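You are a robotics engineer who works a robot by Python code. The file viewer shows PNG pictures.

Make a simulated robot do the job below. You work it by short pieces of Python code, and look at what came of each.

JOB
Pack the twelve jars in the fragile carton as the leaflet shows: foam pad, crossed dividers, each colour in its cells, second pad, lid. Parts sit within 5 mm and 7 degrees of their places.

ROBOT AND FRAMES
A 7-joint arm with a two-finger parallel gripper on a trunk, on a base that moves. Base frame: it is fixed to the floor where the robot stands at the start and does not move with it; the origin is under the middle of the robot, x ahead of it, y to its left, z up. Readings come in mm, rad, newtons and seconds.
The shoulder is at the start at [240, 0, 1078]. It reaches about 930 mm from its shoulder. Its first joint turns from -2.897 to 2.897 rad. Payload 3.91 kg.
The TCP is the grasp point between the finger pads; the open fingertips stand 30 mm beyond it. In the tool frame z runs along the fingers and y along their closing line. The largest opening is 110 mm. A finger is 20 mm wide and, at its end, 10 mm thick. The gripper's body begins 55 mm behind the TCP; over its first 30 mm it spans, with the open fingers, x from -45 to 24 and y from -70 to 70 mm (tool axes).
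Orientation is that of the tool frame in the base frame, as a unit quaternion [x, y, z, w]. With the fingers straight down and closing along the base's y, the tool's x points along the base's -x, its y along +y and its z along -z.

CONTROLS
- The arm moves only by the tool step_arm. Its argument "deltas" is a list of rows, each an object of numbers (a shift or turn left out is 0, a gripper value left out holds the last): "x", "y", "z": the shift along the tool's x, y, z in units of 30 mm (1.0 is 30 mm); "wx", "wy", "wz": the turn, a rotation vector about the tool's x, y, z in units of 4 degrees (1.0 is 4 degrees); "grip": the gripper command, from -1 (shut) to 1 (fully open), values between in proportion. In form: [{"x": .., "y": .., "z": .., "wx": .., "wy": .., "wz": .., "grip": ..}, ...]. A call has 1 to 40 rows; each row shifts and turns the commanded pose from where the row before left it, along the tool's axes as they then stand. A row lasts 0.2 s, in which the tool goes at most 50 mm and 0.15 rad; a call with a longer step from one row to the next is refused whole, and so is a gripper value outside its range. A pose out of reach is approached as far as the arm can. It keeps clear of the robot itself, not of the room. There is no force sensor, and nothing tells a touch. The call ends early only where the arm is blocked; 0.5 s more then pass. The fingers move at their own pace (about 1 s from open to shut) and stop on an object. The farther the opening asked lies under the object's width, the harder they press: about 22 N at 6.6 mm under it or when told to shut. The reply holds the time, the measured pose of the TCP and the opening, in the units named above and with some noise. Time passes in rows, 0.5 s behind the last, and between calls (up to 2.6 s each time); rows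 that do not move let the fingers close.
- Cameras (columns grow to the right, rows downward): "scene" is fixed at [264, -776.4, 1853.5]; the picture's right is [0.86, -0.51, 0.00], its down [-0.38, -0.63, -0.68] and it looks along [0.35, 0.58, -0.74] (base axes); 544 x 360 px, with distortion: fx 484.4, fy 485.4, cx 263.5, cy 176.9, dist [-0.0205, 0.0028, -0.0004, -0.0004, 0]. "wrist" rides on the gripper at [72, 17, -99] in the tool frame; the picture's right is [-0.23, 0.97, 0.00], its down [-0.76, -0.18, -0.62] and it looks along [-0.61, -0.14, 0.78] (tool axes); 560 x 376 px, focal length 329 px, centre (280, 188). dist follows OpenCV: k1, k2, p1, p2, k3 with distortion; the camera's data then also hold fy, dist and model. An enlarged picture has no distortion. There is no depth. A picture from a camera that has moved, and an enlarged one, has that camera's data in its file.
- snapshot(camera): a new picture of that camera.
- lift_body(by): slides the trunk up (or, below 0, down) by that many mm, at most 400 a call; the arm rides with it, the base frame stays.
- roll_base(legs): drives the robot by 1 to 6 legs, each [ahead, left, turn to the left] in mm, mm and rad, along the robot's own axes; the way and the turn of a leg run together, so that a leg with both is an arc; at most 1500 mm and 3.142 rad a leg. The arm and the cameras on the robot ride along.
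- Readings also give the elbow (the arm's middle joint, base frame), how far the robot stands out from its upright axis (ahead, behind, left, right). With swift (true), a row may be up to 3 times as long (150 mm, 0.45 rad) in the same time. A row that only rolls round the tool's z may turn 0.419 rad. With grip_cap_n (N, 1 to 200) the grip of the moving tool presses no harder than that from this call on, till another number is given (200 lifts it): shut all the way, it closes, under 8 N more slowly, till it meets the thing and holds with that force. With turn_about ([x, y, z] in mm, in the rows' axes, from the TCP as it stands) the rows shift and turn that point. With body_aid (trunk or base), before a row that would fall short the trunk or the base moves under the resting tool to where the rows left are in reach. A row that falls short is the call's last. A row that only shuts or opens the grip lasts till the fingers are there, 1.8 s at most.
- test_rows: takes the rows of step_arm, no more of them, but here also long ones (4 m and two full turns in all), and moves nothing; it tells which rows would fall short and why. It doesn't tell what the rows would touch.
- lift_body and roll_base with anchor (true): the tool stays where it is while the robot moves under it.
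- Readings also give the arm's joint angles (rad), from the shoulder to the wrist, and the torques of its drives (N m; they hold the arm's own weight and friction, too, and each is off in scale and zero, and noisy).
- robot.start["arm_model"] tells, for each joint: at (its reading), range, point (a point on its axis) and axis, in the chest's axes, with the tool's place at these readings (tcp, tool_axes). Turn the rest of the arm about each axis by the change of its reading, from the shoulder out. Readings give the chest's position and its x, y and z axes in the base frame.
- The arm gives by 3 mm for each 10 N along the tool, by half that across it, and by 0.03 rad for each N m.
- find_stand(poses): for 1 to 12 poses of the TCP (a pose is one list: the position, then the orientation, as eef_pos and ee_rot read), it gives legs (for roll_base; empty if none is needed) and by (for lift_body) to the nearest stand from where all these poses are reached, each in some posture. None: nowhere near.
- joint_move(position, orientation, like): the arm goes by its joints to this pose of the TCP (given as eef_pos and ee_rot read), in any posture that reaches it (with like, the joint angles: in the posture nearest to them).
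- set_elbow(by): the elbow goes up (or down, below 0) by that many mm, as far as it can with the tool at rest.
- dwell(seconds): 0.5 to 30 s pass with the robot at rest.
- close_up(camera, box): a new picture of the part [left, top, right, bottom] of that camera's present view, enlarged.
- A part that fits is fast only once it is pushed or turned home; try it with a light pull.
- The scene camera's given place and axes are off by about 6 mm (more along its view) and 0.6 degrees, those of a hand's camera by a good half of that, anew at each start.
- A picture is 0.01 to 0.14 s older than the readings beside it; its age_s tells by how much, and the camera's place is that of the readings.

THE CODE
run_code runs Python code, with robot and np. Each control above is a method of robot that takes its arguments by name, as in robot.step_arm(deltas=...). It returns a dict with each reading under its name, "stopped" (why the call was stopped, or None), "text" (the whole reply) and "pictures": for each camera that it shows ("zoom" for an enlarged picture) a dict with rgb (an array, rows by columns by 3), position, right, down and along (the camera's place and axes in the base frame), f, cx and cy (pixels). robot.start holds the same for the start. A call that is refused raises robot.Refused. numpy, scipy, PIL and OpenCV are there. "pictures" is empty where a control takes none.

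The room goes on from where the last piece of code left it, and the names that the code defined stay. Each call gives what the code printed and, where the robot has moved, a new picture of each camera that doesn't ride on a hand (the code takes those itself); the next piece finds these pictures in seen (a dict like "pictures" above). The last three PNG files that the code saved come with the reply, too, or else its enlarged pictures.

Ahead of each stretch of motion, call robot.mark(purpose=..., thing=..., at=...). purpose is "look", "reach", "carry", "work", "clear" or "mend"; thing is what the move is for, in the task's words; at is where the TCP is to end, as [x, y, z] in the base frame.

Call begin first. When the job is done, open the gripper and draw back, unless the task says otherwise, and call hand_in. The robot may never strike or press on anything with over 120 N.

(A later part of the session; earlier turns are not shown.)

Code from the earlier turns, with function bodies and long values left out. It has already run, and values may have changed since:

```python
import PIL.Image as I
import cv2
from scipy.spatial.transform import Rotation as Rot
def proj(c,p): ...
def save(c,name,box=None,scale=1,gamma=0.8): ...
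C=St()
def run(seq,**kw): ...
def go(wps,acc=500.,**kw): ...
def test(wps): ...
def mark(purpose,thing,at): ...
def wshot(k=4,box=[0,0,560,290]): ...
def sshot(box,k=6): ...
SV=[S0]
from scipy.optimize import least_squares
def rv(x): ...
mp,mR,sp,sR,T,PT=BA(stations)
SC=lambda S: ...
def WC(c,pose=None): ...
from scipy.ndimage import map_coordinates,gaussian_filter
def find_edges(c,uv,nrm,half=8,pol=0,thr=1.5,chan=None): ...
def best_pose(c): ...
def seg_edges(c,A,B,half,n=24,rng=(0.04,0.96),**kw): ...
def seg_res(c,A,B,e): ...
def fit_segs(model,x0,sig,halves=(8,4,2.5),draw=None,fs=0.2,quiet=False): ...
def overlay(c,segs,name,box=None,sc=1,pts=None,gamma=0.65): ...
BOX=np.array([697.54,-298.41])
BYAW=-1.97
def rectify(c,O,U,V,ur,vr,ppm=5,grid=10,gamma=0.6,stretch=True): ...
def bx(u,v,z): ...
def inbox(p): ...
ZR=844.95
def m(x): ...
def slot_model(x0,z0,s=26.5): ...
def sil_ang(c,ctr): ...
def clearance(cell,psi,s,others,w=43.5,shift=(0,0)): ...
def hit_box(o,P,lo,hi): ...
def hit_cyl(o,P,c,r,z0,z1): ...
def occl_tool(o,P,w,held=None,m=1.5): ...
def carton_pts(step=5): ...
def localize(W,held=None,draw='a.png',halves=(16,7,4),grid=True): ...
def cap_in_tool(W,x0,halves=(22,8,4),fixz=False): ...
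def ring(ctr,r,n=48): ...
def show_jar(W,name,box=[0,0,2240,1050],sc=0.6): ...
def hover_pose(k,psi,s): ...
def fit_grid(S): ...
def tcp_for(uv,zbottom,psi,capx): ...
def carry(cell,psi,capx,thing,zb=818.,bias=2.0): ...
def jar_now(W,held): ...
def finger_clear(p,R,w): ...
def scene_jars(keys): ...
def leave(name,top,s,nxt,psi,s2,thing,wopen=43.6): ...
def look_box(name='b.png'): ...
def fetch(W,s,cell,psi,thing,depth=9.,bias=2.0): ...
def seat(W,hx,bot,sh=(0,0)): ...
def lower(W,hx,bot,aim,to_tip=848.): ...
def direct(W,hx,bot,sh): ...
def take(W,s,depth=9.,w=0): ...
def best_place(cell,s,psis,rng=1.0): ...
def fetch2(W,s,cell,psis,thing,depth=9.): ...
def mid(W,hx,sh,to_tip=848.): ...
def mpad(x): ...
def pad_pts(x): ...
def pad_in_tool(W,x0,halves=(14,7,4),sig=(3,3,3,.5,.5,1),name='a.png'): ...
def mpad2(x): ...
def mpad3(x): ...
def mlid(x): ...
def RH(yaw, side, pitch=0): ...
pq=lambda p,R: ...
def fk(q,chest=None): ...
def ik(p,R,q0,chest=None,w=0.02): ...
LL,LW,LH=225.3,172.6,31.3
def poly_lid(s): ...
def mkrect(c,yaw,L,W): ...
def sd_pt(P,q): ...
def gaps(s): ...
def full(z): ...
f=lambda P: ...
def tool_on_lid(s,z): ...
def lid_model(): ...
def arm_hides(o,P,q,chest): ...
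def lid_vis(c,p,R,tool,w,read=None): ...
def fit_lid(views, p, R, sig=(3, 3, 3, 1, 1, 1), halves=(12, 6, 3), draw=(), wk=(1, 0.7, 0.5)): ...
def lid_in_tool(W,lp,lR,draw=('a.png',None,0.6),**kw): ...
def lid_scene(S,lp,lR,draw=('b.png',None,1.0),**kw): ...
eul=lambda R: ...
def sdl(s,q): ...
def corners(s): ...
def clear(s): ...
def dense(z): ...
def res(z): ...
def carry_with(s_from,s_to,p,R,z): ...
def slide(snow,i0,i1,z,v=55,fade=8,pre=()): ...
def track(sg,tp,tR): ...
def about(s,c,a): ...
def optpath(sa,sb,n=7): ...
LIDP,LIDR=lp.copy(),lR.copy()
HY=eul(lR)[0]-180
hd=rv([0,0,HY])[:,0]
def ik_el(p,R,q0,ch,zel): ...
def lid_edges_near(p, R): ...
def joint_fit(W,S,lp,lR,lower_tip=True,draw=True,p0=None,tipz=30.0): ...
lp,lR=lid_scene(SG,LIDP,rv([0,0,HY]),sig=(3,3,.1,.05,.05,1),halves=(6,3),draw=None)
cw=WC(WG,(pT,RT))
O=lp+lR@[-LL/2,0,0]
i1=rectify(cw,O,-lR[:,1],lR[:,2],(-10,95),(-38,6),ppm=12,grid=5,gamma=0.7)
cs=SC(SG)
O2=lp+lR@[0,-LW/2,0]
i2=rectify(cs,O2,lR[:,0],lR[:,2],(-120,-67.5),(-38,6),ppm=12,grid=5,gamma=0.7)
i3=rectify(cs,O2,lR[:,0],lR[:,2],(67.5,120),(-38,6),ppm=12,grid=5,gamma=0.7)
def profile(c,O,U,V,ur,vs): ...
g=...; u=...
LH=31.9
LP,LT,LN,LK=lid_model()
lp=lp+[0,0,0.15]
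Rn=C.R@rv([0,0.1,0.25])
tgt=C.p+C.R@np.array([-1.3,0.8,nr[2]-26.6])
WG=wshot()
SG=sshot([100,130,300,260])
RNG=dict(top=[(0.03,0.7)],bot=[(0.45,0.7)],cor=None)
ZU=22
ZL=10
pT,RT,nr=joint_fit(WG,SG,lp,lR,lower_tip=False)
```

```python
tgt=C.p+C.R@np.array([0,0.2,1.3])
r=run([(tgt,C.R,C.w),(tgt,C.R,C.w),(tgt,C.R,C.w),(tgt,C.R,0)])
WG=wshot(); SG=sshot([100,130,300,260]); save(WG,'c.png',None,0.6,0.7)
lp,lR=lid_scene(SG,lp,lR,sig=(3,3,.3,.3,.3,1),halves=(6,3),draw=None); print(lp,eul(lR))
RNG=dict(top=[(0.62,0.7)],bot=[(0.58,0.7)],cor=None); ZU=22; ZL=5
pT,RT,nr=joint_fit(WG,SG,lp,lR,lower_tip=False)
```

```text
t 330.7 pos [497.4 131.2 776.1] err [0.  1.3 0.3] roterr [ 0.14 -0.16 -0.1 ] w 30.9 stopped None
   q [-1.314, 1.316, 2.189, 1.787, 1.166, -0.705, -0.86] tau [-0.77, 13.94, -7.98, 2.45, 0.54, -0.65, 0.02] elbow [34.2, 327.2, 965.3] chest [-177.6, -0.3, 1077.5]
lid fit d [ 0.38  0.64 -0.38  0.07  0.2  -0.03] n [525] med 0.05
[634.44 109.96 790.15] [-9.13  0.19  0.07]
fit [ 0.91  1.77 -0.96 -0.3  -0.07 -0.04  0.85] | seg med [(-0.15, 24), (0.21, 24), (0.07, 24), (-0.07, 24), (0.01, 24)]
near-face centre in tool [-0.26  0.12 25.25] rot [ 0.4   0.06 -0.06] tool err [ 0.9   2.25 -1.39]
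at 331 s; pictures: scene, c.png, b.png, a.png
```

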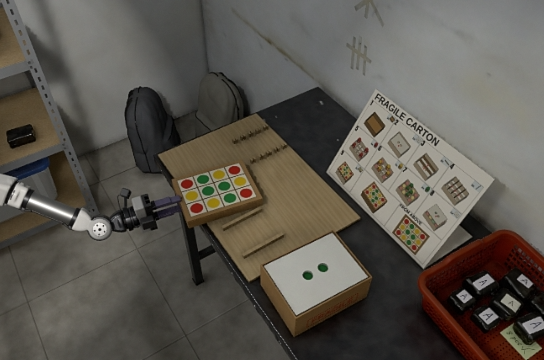

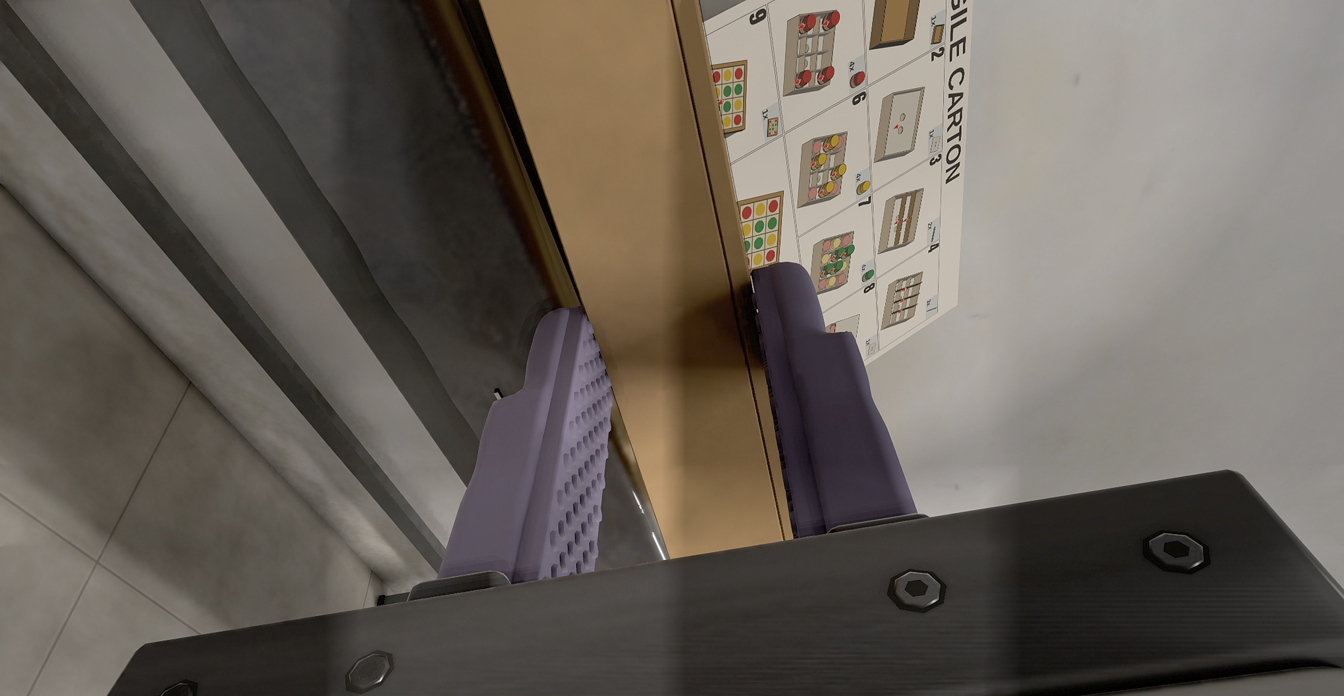

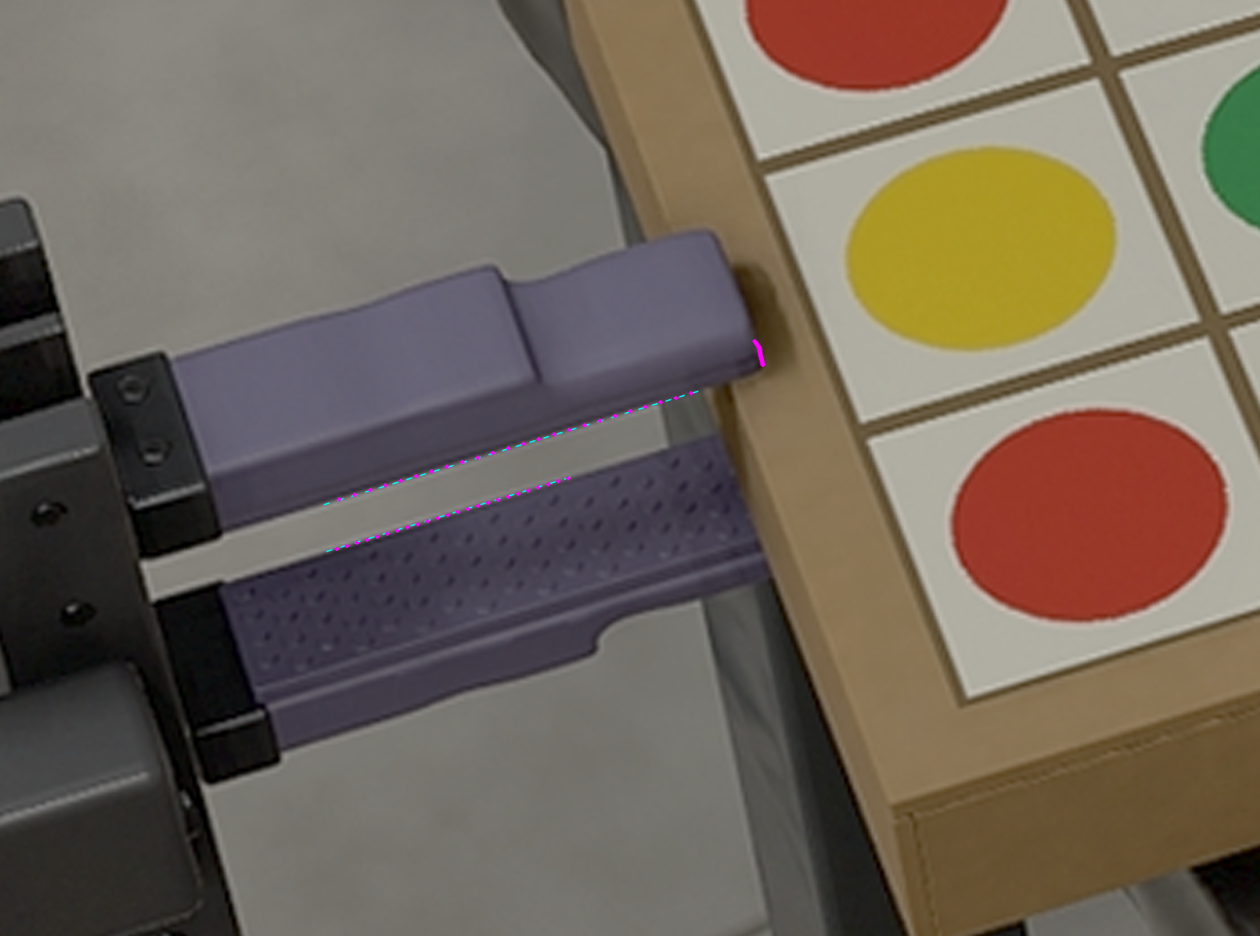

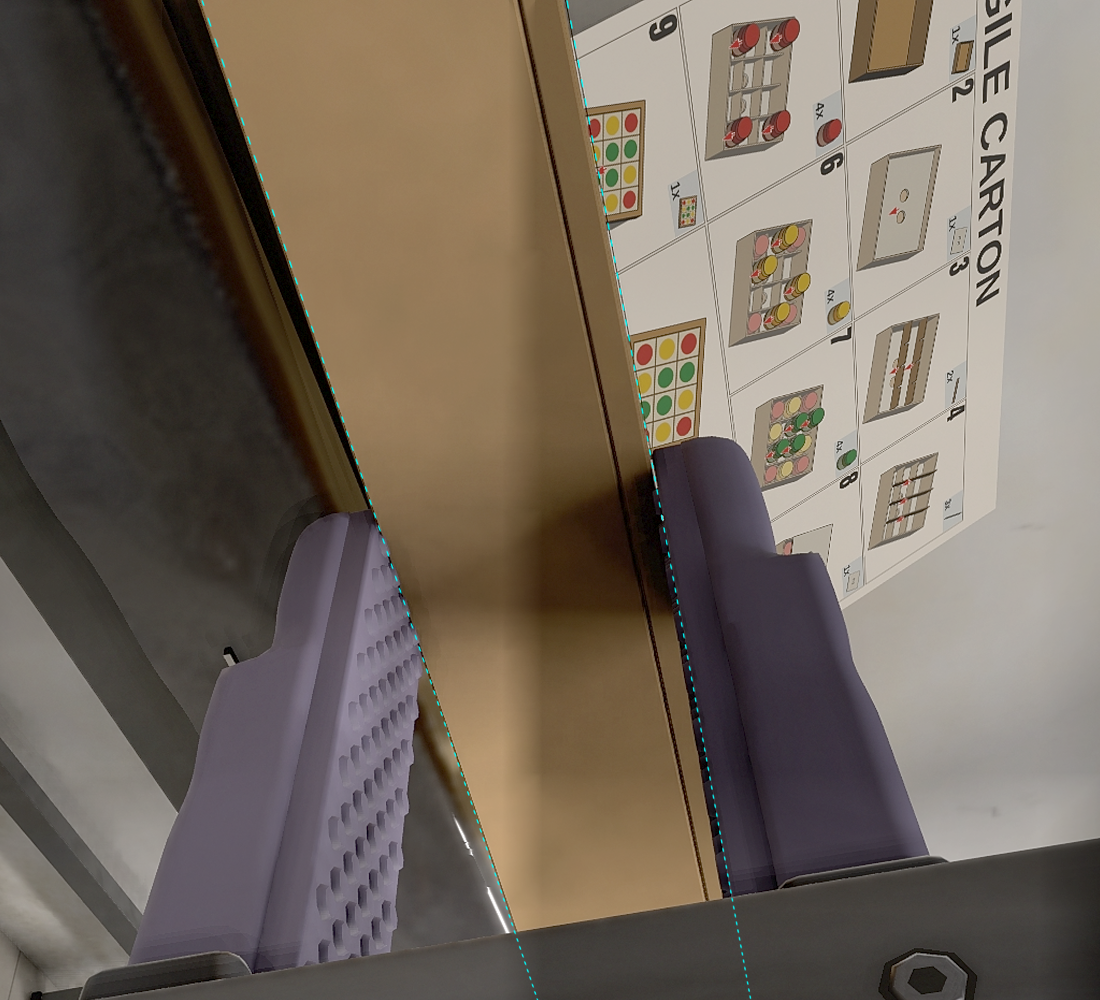

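```python
def shift_of(Sa,Sb,box):
    a=cv2.cvtColor(Sa['rgb'],cv2.COLOR_RGB2GRAY).astype(np.float32); b=cv2.cvtColor(Sb['rgb'],cv2.COLOR_RGB2GRAY).astype(np.float32)
    a=gaussian_filter(a,1.0);b=gaussian_filter(b,1.0); t=a[box[1]:box[3],box[0]:box[2]]; M=np.float32([[1,0,box[0]],[0,1,box[1]]])
    cc,M=cv2.findTransformECC(t,b,M,cv2.MOTION_TRANSLATION,(3,200,1e-6),None,1); return M[:,2]-box[:2],cc
Sa,Sb=SV[-2],SV[-1]; cs=SC(Sb); body=pT+RT@[-20,20,-70]; uv=proj(cs,body).astype(int); print(uv)
d,cc=shift_of(Sa,Sb,[uv[0]-40,uv[1]-70,uv[0]+22,uv[1]+70]); print(d,cc)
J=np.stack([proj(cs,body+v)-proj(cs,body) for v in (RT[:,2],RT[:,0],RT[:,1])],1); print(J)
for dy in (0,0.2,0.4): print(dy,np.linalg.solve(J[:,:2],d-J[:,2]*dy))
uvl=proj(cs,lp+lR@[-75,0,0]).astype(int); d2,cc=shift_of(Sa,Sb,[uvl[0]-40,uvl[1]-120,uvl[0]+80,uvl[1]+120]); print('lid shift px',d2,cc)
```

```text
[287 500]
[ 3.89 -3.08] 0.991502105319718
[[ 2.1  -0.48 -0.39]
 [-0.64 -1.55 -1.34]]
0 [2.11 1.12]
0.2 [2.1  0.95]
0.4 [2.1  0.78]
lid shift px [-0.02 -1.17] 0.9986974660271462
at 331 s; pictures: none, as the robot has not moved
```

```python
LREL=(RT.T@(lp-pT),RT.T@lR); print(LREL[0])
mark('carry','lid',bx(-LL/2-25.3,0,833))
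go([dict(p=C.p+[0,0,22],v=25)],acc=100)
WG=wshot(); SG=sshot([100,120,300,260]); save(WG,'c.png',None,0.6,0.7)
lp2,lR2=lid_scene(SG,lp+[0,0,21],lR,sig=(3,3,3,1,2,1),halves=(16,8,3),draw=('a.png',None,1.0)); print(lp2,eul(lR2))
pT,RT,nr=joint_fit(WG,SG,lp2,lR2,lower_tip=False,draw=False)
```

```text
[ -0.12  15.29 138.01]
t 332.4 pos [497.4 129.2 798. ] err [ 0.  -0.7  0.2] roterr [ 0.16  0.07 -0.1 ] w 30.9 stopped None
   q [-1.319, 1.36, 2.171, 1.834, 1.103, -0.703, -0.827] tau [-0.66, 13.84, -8.29, 2.07, 0.65, -0.64, -0.02] elbow [37.5, 330.7, 984.0] chest [-178.9, -0.3, 1078.0]
lid fit d [ 0.83 -0.34 -0.5   0.1   0.07 -0.02] n [526] med 0.05
[635.26 109.62 810.65] [-9.15  0.27  0.16]
fit [ 1.07  3.1  -1.37 -0.27 -0.06 -0.01  0.86] | seg med [(-0.1, 24), (0.1, 24), (0.07, 24), (-0.07, 24), (0.01, 20)]
near-face centre in tool [-0.19  0.11 25.44] rot [0.27 0.03 0.05] tool err [ 1.52  1.92 -2.63]
at 332 s; pictures: scene, c.png, a.png
```

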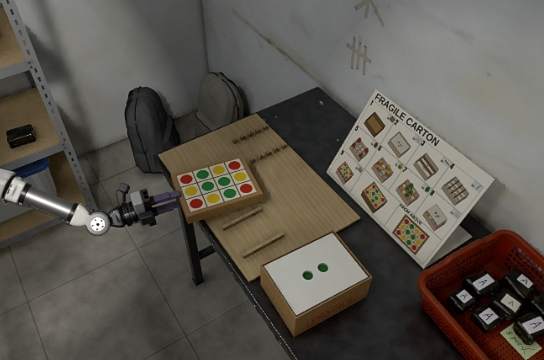

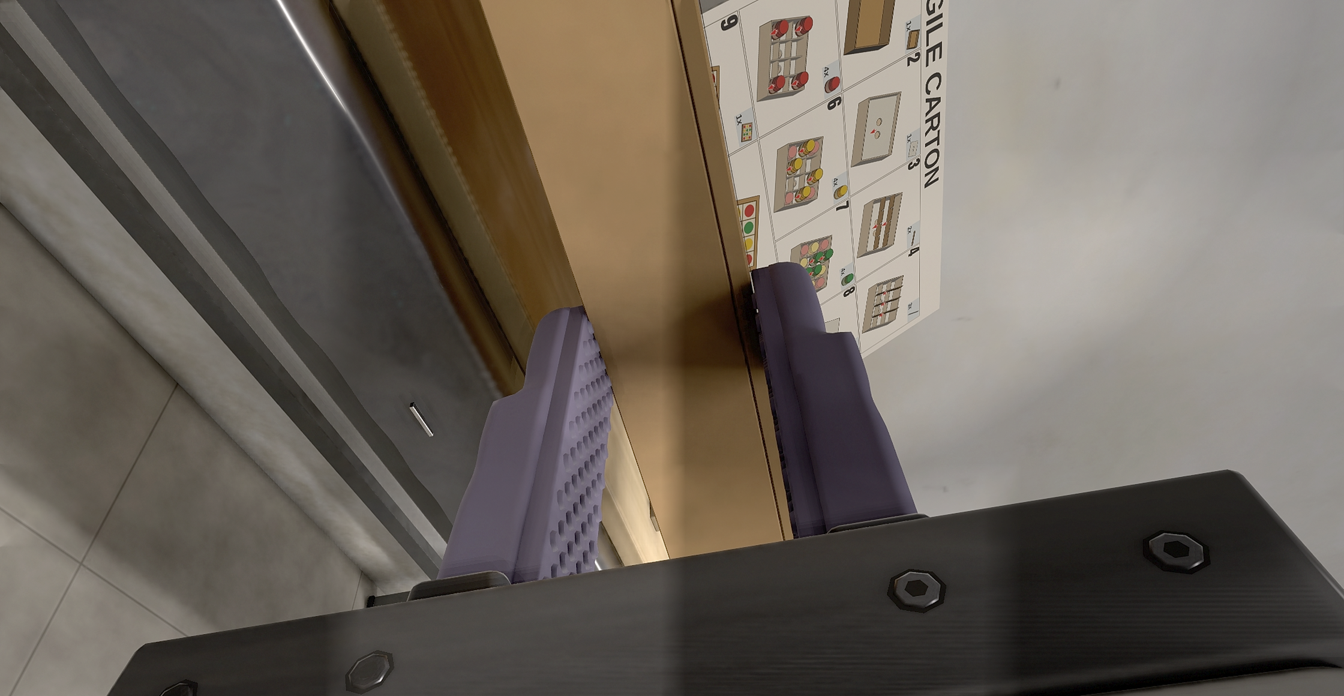

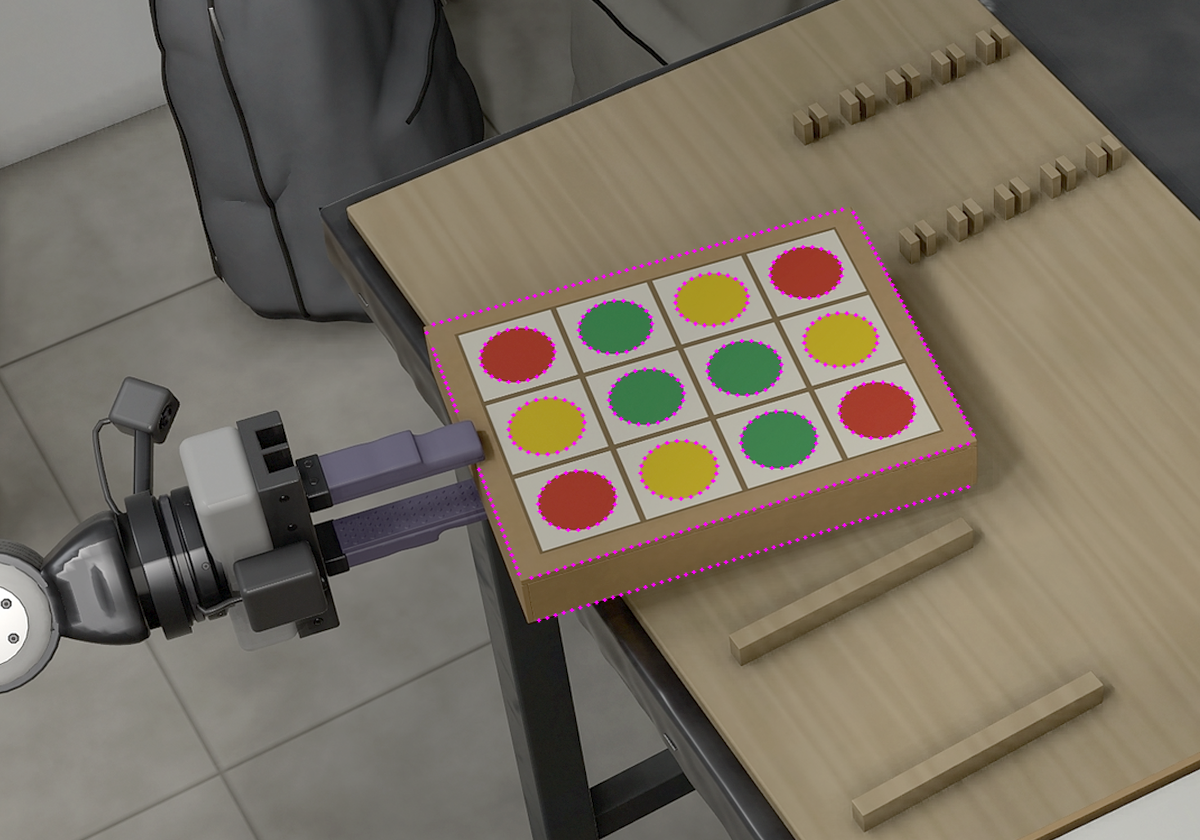

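```python
LREL=(np.array([-0.15,15.35,138.05]),RT.T@lR2); print(RT.T@(lp2-pT))
WALL=3.05
def lid_goal(alpha,gap,zfar,dv=0.,dyaw=0.):
    # far skirt's inner bottom edge lies 'gap' beyond the carton's far wall, at height zfar
    R=rv([0,0,BYAW+dyaw])@rv([0,alpha,0]); f=np.array([LL/2-WALL,0,-LH]); return bx(108.3+gap,dv,zfar)-R@f,R
def tool_for(lp,lR): R=lR@LREL[1].T; return lp-R@LREL[0],R
ph,Rh=tool_for(*lid_goal(4.5,2.5,851.)); ph=ph-[0.5,1.0,-1.0]; print(ph)
Rm=rv([0,0,4.0])@C.R
wps=[dict(p=C.p+[3,-10,62],v=90,r=30),dict(p=np.array([535,-110,903.]),R=Rm,v=150,r=60),dict(p=ph+[0,12,16],R=Rh,v=150,r=14),dict(p=ph,v=40)]
test(wps)
go(wps,acc=220)
WG=wshot(); SG=sshot([195,185,385,345]); save(WG,'c.png',None,0.6,0.7)
g=lid_goal(4.5,2.5,851.); lp2,lR2=lid_scene(SG,*g,sig=(3,3,3,1,1,1),halves=(18,9,3),draw=('a.png',None,1.1)); print(inbox(lp2),inbox(g[0]),eul(lR2))
```

```text
[ -0.15  15.52 138.17]
[ 562.04 -295.26  887.27]
every row is in reach
t 337.4 pos [ 562.5 -294.4  886.6] err [ 0.5  0.9 -0.7] roterr [-0.2  -0.16 -0.12] w 30.9 stopped None
   q [-0.246, 1.323, 1.785, 1.606, 0.229, -1.358, -0.19] tau [-1.22, 17.63, -8.76, 1.72, 1.22, 0.1, 0.03] elbow [263.8, 52.8, 983.3] chest [-178.9, -0.4, 1078.0]
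lid fit d [ 0.56  0.62 -1.6  -0.29 -0.23 -0.15] n [559] med 0.06
[  4.58   0.64 889.8 ] [  4.04   0.   891.4 ] [-2.14  4.26 -0.29]
at 337 s; pictures: scene, c.png, a.png
```

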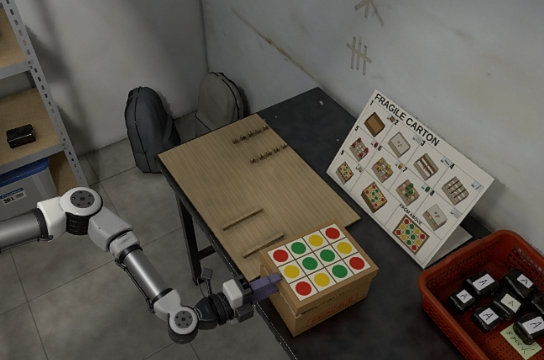

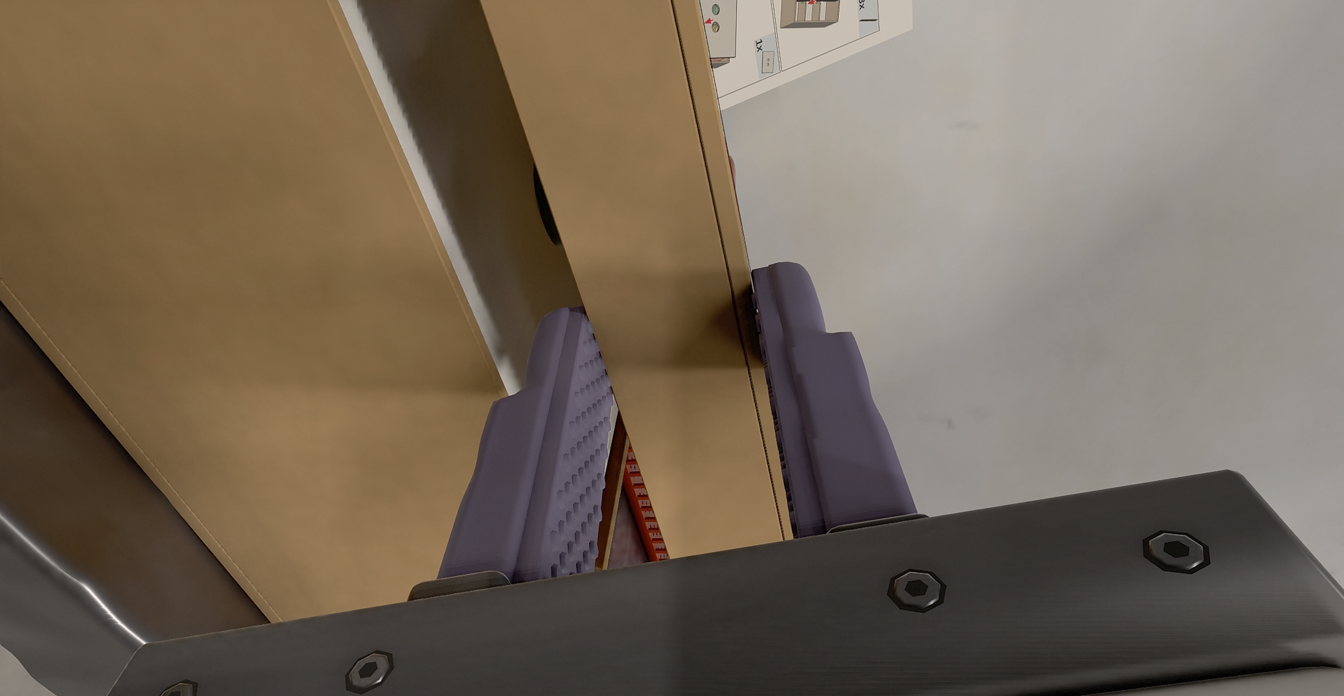

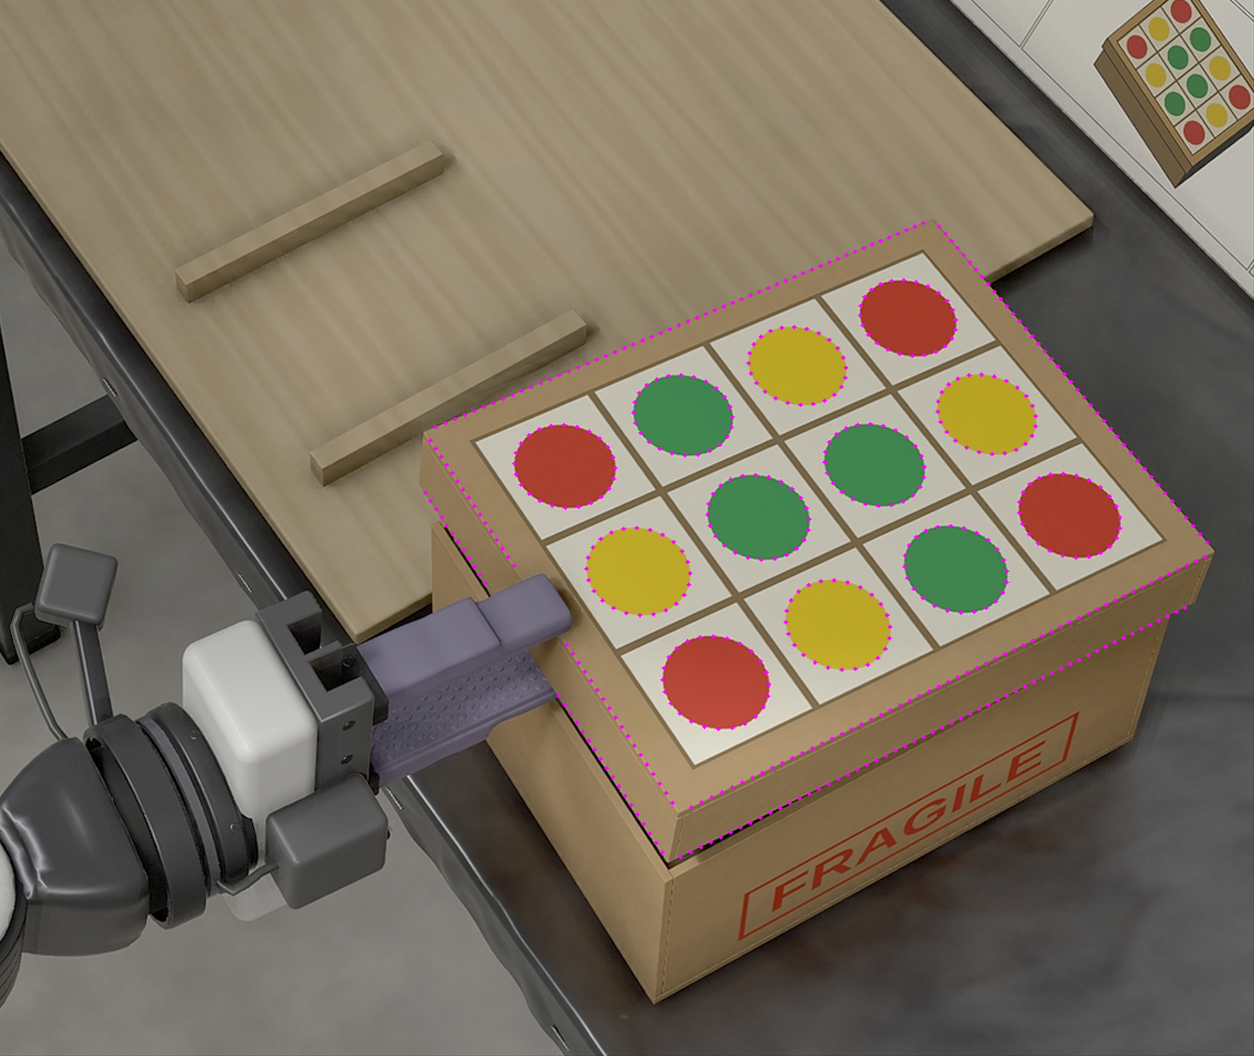

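```python
CL,CW=216.6,163.7
def fit_all(W,S,lp,lR,wsegs,ssegs,halves=(8,4,2.5),free_box=0.15):
    global BOX,BYAW
    cs=SC(S); rd=S['read']; w=rd['gripper_width']; B0=np.r_[BOX,BYAW]
    def unpack(x):
        p,R=lp+x[:3],rv(x[3:6])@lR; rp,rR=LREL[0]+x[6:9],LREL[1]@rv(x[9:12]); Rt=R@rR.T; return p,R,p-Rt@rp,Rt,B0+x[12:15]
    def segs(x):
        p,R,pt,Rt,B=unpack(x); cw=WC(W,(pt,Rt)); E=lid_edges_near(p,R); Rb=rv([0,0,B[2]]); T=lambda u,v,z:np.r_[B[:2],0]+Rb@[u,v,z]; a,b=CL/2,CW/2
        D=dict(ltop=E['top'],lbot=E['bot'],rim=(T(-a,-b,ZR),T(-a,b,ZR)),rimin=(T(-a+3.1,-b,ZR),T(-a+3.1,b,ZR)),foot=(T(-a,-b,750.4),T(-a,b,750.4)),rrim=(T(-a,-b,ZR),T(a,-b,ZR)),rrimin=(T(-a,-b+3.1,ZR),T(a,-b+3.1,ZR)),
               rfoot=(T(-a,-b,750.6),T(a,-b,750.6)),cnl=(T(-a,b,750.6),T(-a,b,ZR)),cfr=(T(a,-b,750.6),T(a,-b,ZR)),cnr=(T(-a,-b,750.6),T(-a,-b,ZR)))
        return [(cw,*D[k],dict(rng=rg,thr=0.4,hs=1.6,wt=wt)) for k,rg,wt in wsegs]+[(cs,*D[k],dict(rng=rg,thr=0.5,hs=0.7,wt=wt)) for k,rg,wt in ssegs]
    sig=np.r_[3,3,3,1,1,1, .5,.15,.3,.2,.15,.15, free_box,free_box,free_box/3]; x=np.zeros(15); wk=np.array([1,.7,.5])
    for h in halves:
        p,R,pt,Rt,B=unpack(x); k=lid_vis(cs,p,R,(pt,Rt),w,rd); Pw=p+LP[k]@R.T; uv=proj(cs,Pw); t=proj(cs,Pw+0.1*LT[k]@R.T)-uv; t/=np.linalg.norm(t,axis=1)[:,None]; n=np.stack([t[:,1],-t[:,0]],1)
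        e,ok=find_edges(cs,uv,n,h,thr=0.7); scl=(((Pw-cs['position'])@cs['along'])/cs['f']*wk[LK[k]])[ok]; P=LP[k][ok]; e=e[ok]; n=n[ok]
        Es=[seg_edges(c,A,B_,h*o['hs'],rng=o['rng'],thr=o['thr']) for c,A,B_,o in segs(x)]
        def res(y):
            p,R,_,_,_=unpack(y); return np.concatenate([((proj(cs,p+P@R.T)-e)*n).sum(1)*scl*0.6]+[seg_res(c,A,B_,ee)*o['wt'] for (c,A,B_,o),ee in zip(segs(y),Es) if len(ee)])
        def rho(y): r=res(y); return np.r_[np.sign(r)*0.2*np.sqrt(np.log1p((r/0.2)**2)),y/sig*0.3]
        x=least_squares(rho,x).x
    p,R,pt,Rt,B=unpack(x); sg=segs(x)
    print('d',x,'\nseg',[(k[0],round(float(np.median(seg_res(c,A,B_,ee))),2),len(ee)) if len(ee) else (k[0],None) for k,(c,A,B_,o),ee in zip(wsegs+ssegs,sg,Es)])
    nw=len(wsegs); overlay(sg[0][0],[(A,B_) for c,A,B_,o in sg[:nw]],'a.png',[0,0,1700,1160],0.75,pts=Es[:nw]); overlay(cs,[(A,B_) for c,A,B_,o in sg[nw:]],'b.png',[250,170,1140,940],1.3,pts=Es[nw:]+[proj(cs,p+P@R.T)])
    BOX,BYAW=B[:2].copy(),B[2]; state(p,R,pt,Rt); return p,R,pt,Rt
def state(p,R,pt,Rt):
    print('box',BOX,BYAW,'lid',inbox(p),eul(rv([0,0,-BYAW])@R),'tool err',inbox(pt)-inbox(C.p),np.degrees(Rot.from_matrix(Rt@C.R.T).as_rotvec()))
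    for nm,a,b in(('far-left',1,1),('far-right',1,-1),('near-left',-1,1),('near-right',-1,-1)):
        q=inbox(p+R@[a*(LL/2-0.1-WALL),b*(LW/2-0.1-WALL),-LH]); print('  ',nm,'gap u %.2f v %.2f  above rim %.2f'%(a*q[0]-CL/2,b*q[1]-CW/2,q[2]-ZR))
    for y in(-15.5,-25.9): q=inbox(pt+Rt@[0,y,30]); print('   fingertip gap %.2f above rim %.2f'%(-q[0]-CL/2,q[2]-ZR))
WS=[('ltop',(0.62,0.72),0.6),('lbot',(0.58,0.72),1),('rim',(0.55,0.72),1),('rimin',(0.55,0.72),0.7),('foot',(0.1,0.55),0.7),('rrim',(0.33,0.5),0.7),('rrimin',(0.33,0.5),0.5)]
SS=[('rfoot',(0.03,0.97),1),('foot',(0.03,0.45),1),('cnl',(0.55,0.95),1),('cfr',(0.05,0.65),1),('rim',(0.03,0.3),0.7)]
lp2,lR2,pT,RT=fit_all(WG,SG,lp2,lR2,WS,SS)
```

```text
d [-0.56 -0.57  1.2  -0.08  0.03  0.01 -0.1  -0.11 -0.62 -0.08  0.17 -0.05 -0.06 -0.11 -0.04] 
seg [('ltop', -0.04, 24), ('lbot', -0.02, 24), ('rim', -0.0, 24), ('rimin', 0.14, 8), ('foot', 0.07, 24), ('rrim', -0.05, 6), ('rrimin', -0.04, 7), ('rfoot', 0.01, 24), ('foot', -0.05, 24), ('cnl', -0.03, 24), ('cfr', -0.02, 24), ('rim', 0.33, 24)]
box [ 697.15 -299.2 ] -2.004438705614236 lid [  4.1    0.16 891.  ] [-0.13  4.29 -0.37] tool err [ 1.13  1.37 -2.26] [-0.29 -0.37 -0.09]
   far-left gap u 2.76 v 1.01  above rim 5.51
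   far-right gap u 2.46 v 1.58  above rim 6.57
   near-left gap u -0.97 v 1.51  above rim 21.90
   near-right gap u -0.67 v 1.09  above rim 22.96
   fingertip gap -3.15 above rim 22.58
   fingertip gap -2.46 above rim 12.20
at 337 s; pictures: a.png, b.png
```

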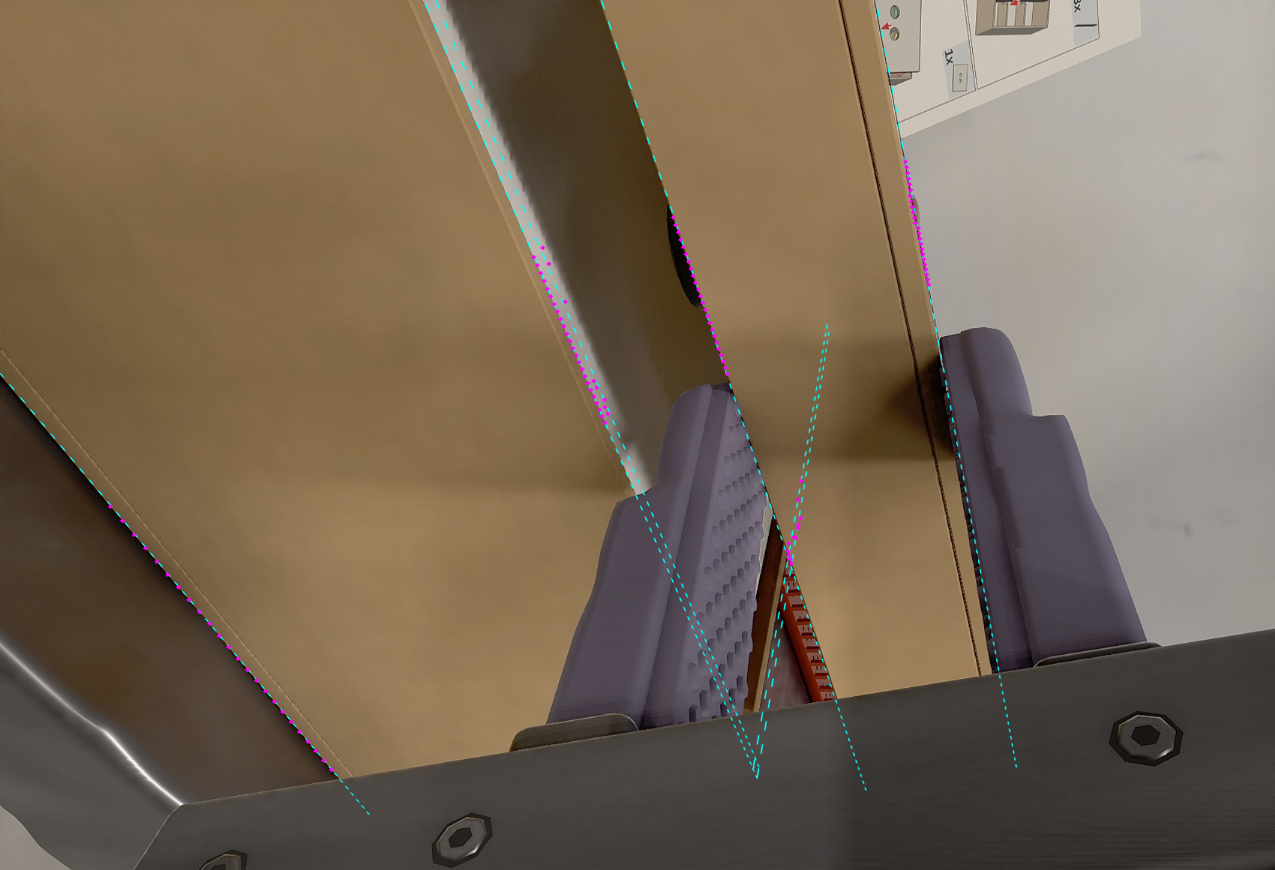

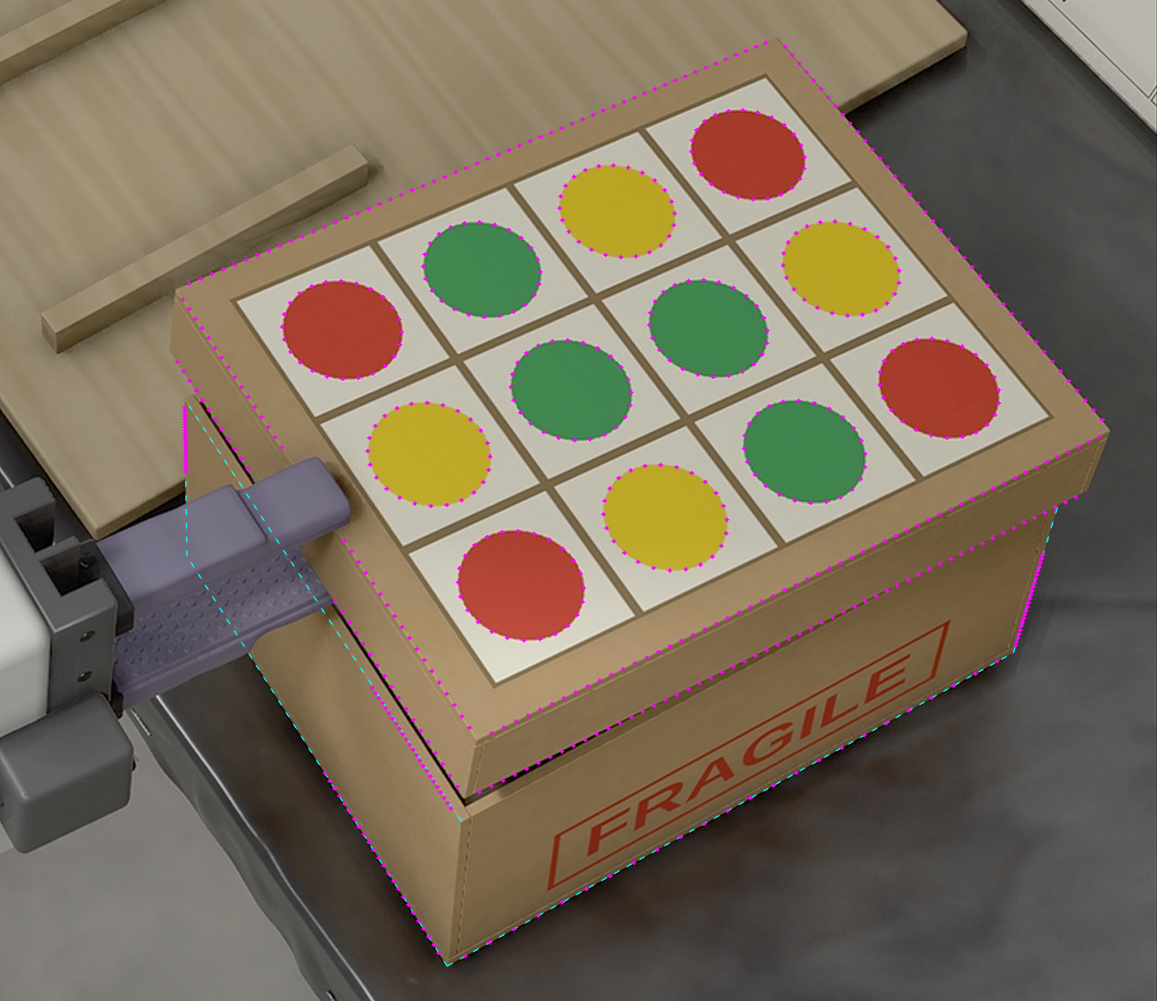

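```python
BOX=np.array([697.23,-299.09]); BYAW=-1.97
lp2,lR2=lid_scene(SG,*g,sig=(3,3,3,1,1,1),halves=(18,9,3),draw=None)
WS=[('ltop',(0.62,0.72),0.6),('lbot',(0.58,0.72),1),('rimin',(0.55,0.72),1),('foot',(0.1,0.55),0.7),('rrim',(0.14,0.3),0.7)]
SS=[('rfoot',(0.03,0.97),1),('foot',(0.03,0.45),1),('cnl',(0.55,0.95),1),('cfr',(0.05,0.65),1)]
lp2,lR2,pT,RT=fit_all(WG,SG,lp2,lR2,WS,SS,halves=(10,5,2.5),free_box=0.08)
```

```text
lid fit d [ 0.56  0.62 -1.6  -0.29 -0.23 -0.15] n [559] med 0.06
d [ 0.06  0.08 -0.16 -0.01 -0.13 -0.04 -0.15 -0.21 -0.89 -0.1   0.26 -0.1  -0.03 -0.08 -0.01] 
seg [('ltop', 0.03, 24), ('lbot', -0.03, 24), ('rimin', -0.02, 23), ('foot', 0.18, 24), ('rrim', -0.45, 16), ('rfoot', -0.01, 24), ('foot', -0.0, 24), ('cnl', -0.02, 24), ('cfr', -0.03, 24)]
box [ 697.2  -299.17] -1.9819115940733185 lid [  4.65   0.81 889.63] [-0.2   4.13 -0.3 ] tool err [ 2.03  2.09 -4.13] [-0.21 -0.62 -0.09]
   far-left gap u 3.52 v 1.58  above rim 4.55
   far-right gap u 3.01 v 1.02  above rim 5.40
   near-left gap u -1.69 v 2.32  above rim 20.33
   near-right gap u -1.18 v 0.27  above rim 21.19
   fingertip gap -4.08 above rim 20.83
   fingertip gap -3.43 above rim 10.45
at 337 s; pictures: a.png, b.png
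```

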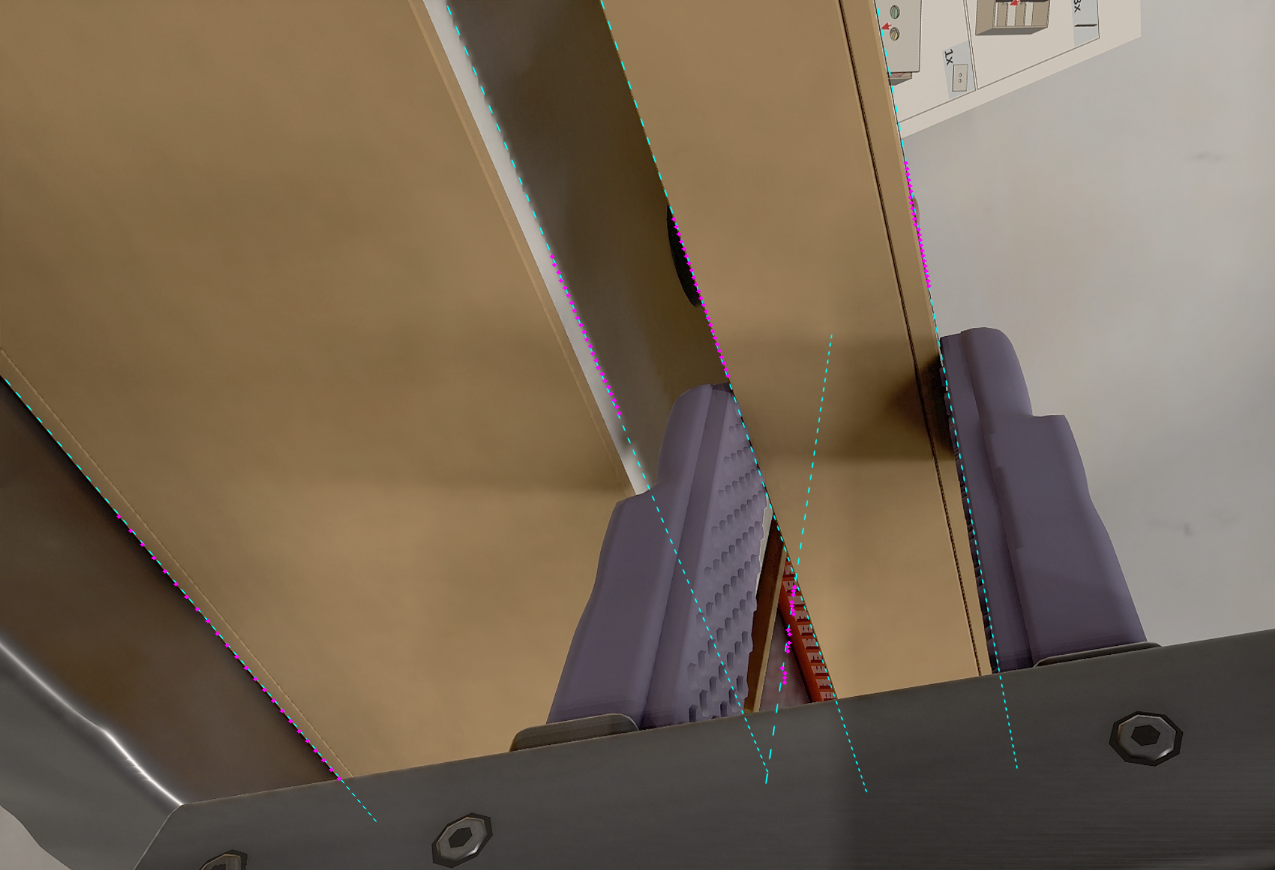

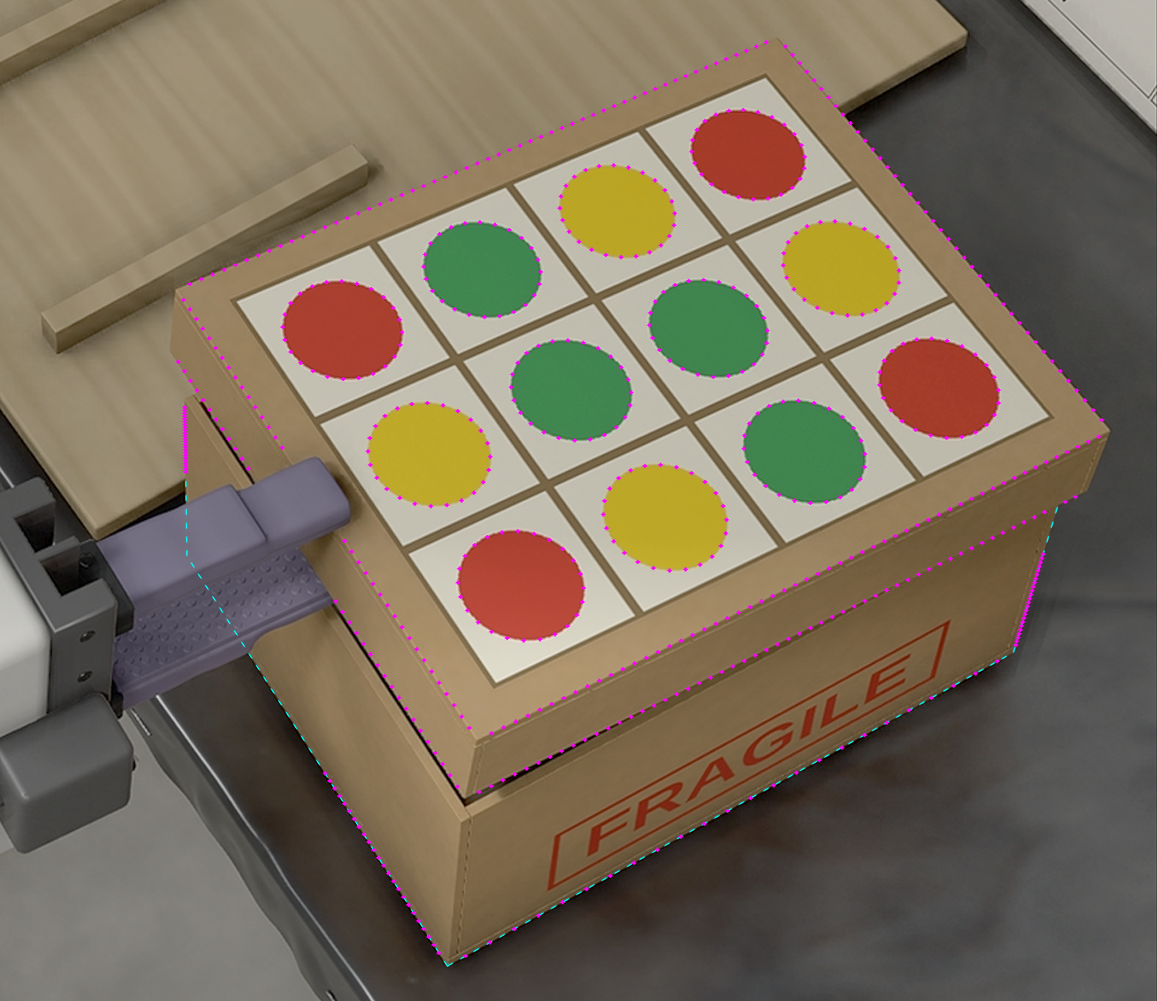

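```python
BOX=np.array([697.23,-299.09]); BYAW=-1.97
lp2,lR2=lid_scene(SG,*g,sig=(3,3,3,1,1,1),halves=(18,9,3),draw=None)
rayd=(lp2-sp)/np.linalg.norm(lp2-sp); lp2=lp2-rayd*2.7
WS=[('ltop',(0.62,0.72),0.6),('lbot',(0.58,0.72),1),('rimin',(0.55,0.72),1),('rim',(0.55,0.72),0.5),('foot',(0.1,0.55),0.7),('rrim',(0.06,0.22),0.7)]
lp2,lR2,pT,RT=fit_all(WG,SG,lp2,lR2,WS,SS,halves=(4,3,2.5),free_box=0.08)
```

```text
lid fit d [ 0.56  0.62 -1.6  -0.29 -0.23 -0.15] n [559] med 0.06
d [ 0.18  0.25 -0.46 -0.2   0.03 -0.    0.58 -0.13 -0.26  0.32  0.06 -0.06 -0.01 -0.07 -0.01] 
seg [('ltop', -0.01, 24), ('lbot', 0.04, 24), ('rimin', 0.08, 8), ('rim', -0.25, 24), ('foot', 0.07, 24), ('rrim', 0.05, 23), ('rfoot', -0.03, 24), ('foot', 0.02, 24), ('cnl', -0.01, 24), ('cfr', -0.03, 24)]
box [ 697.22 -299.16] -1.982538876900547 lid [  3.77  -0.17 891.57] [-0.17  4.28 -0.49] tool err [ 0.49  0.29 -1.38] [-0.81 -0.25 -0.07]
   far-left gap u 2.47 v 0.54  above rim 5.93
   far-right gap u 2.08 v 2.06  above rim 7.34
   near-left gap u -0.68 v 1.19  above rim 22.29
   near-right gap u -0.29 v 1.41  above rim 23.70
   fingertip gap -2.41 above rim 23.41
   fingertip gap -1.70 above rim 13.03
at 337 s; pictures: a.png, b.png
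```

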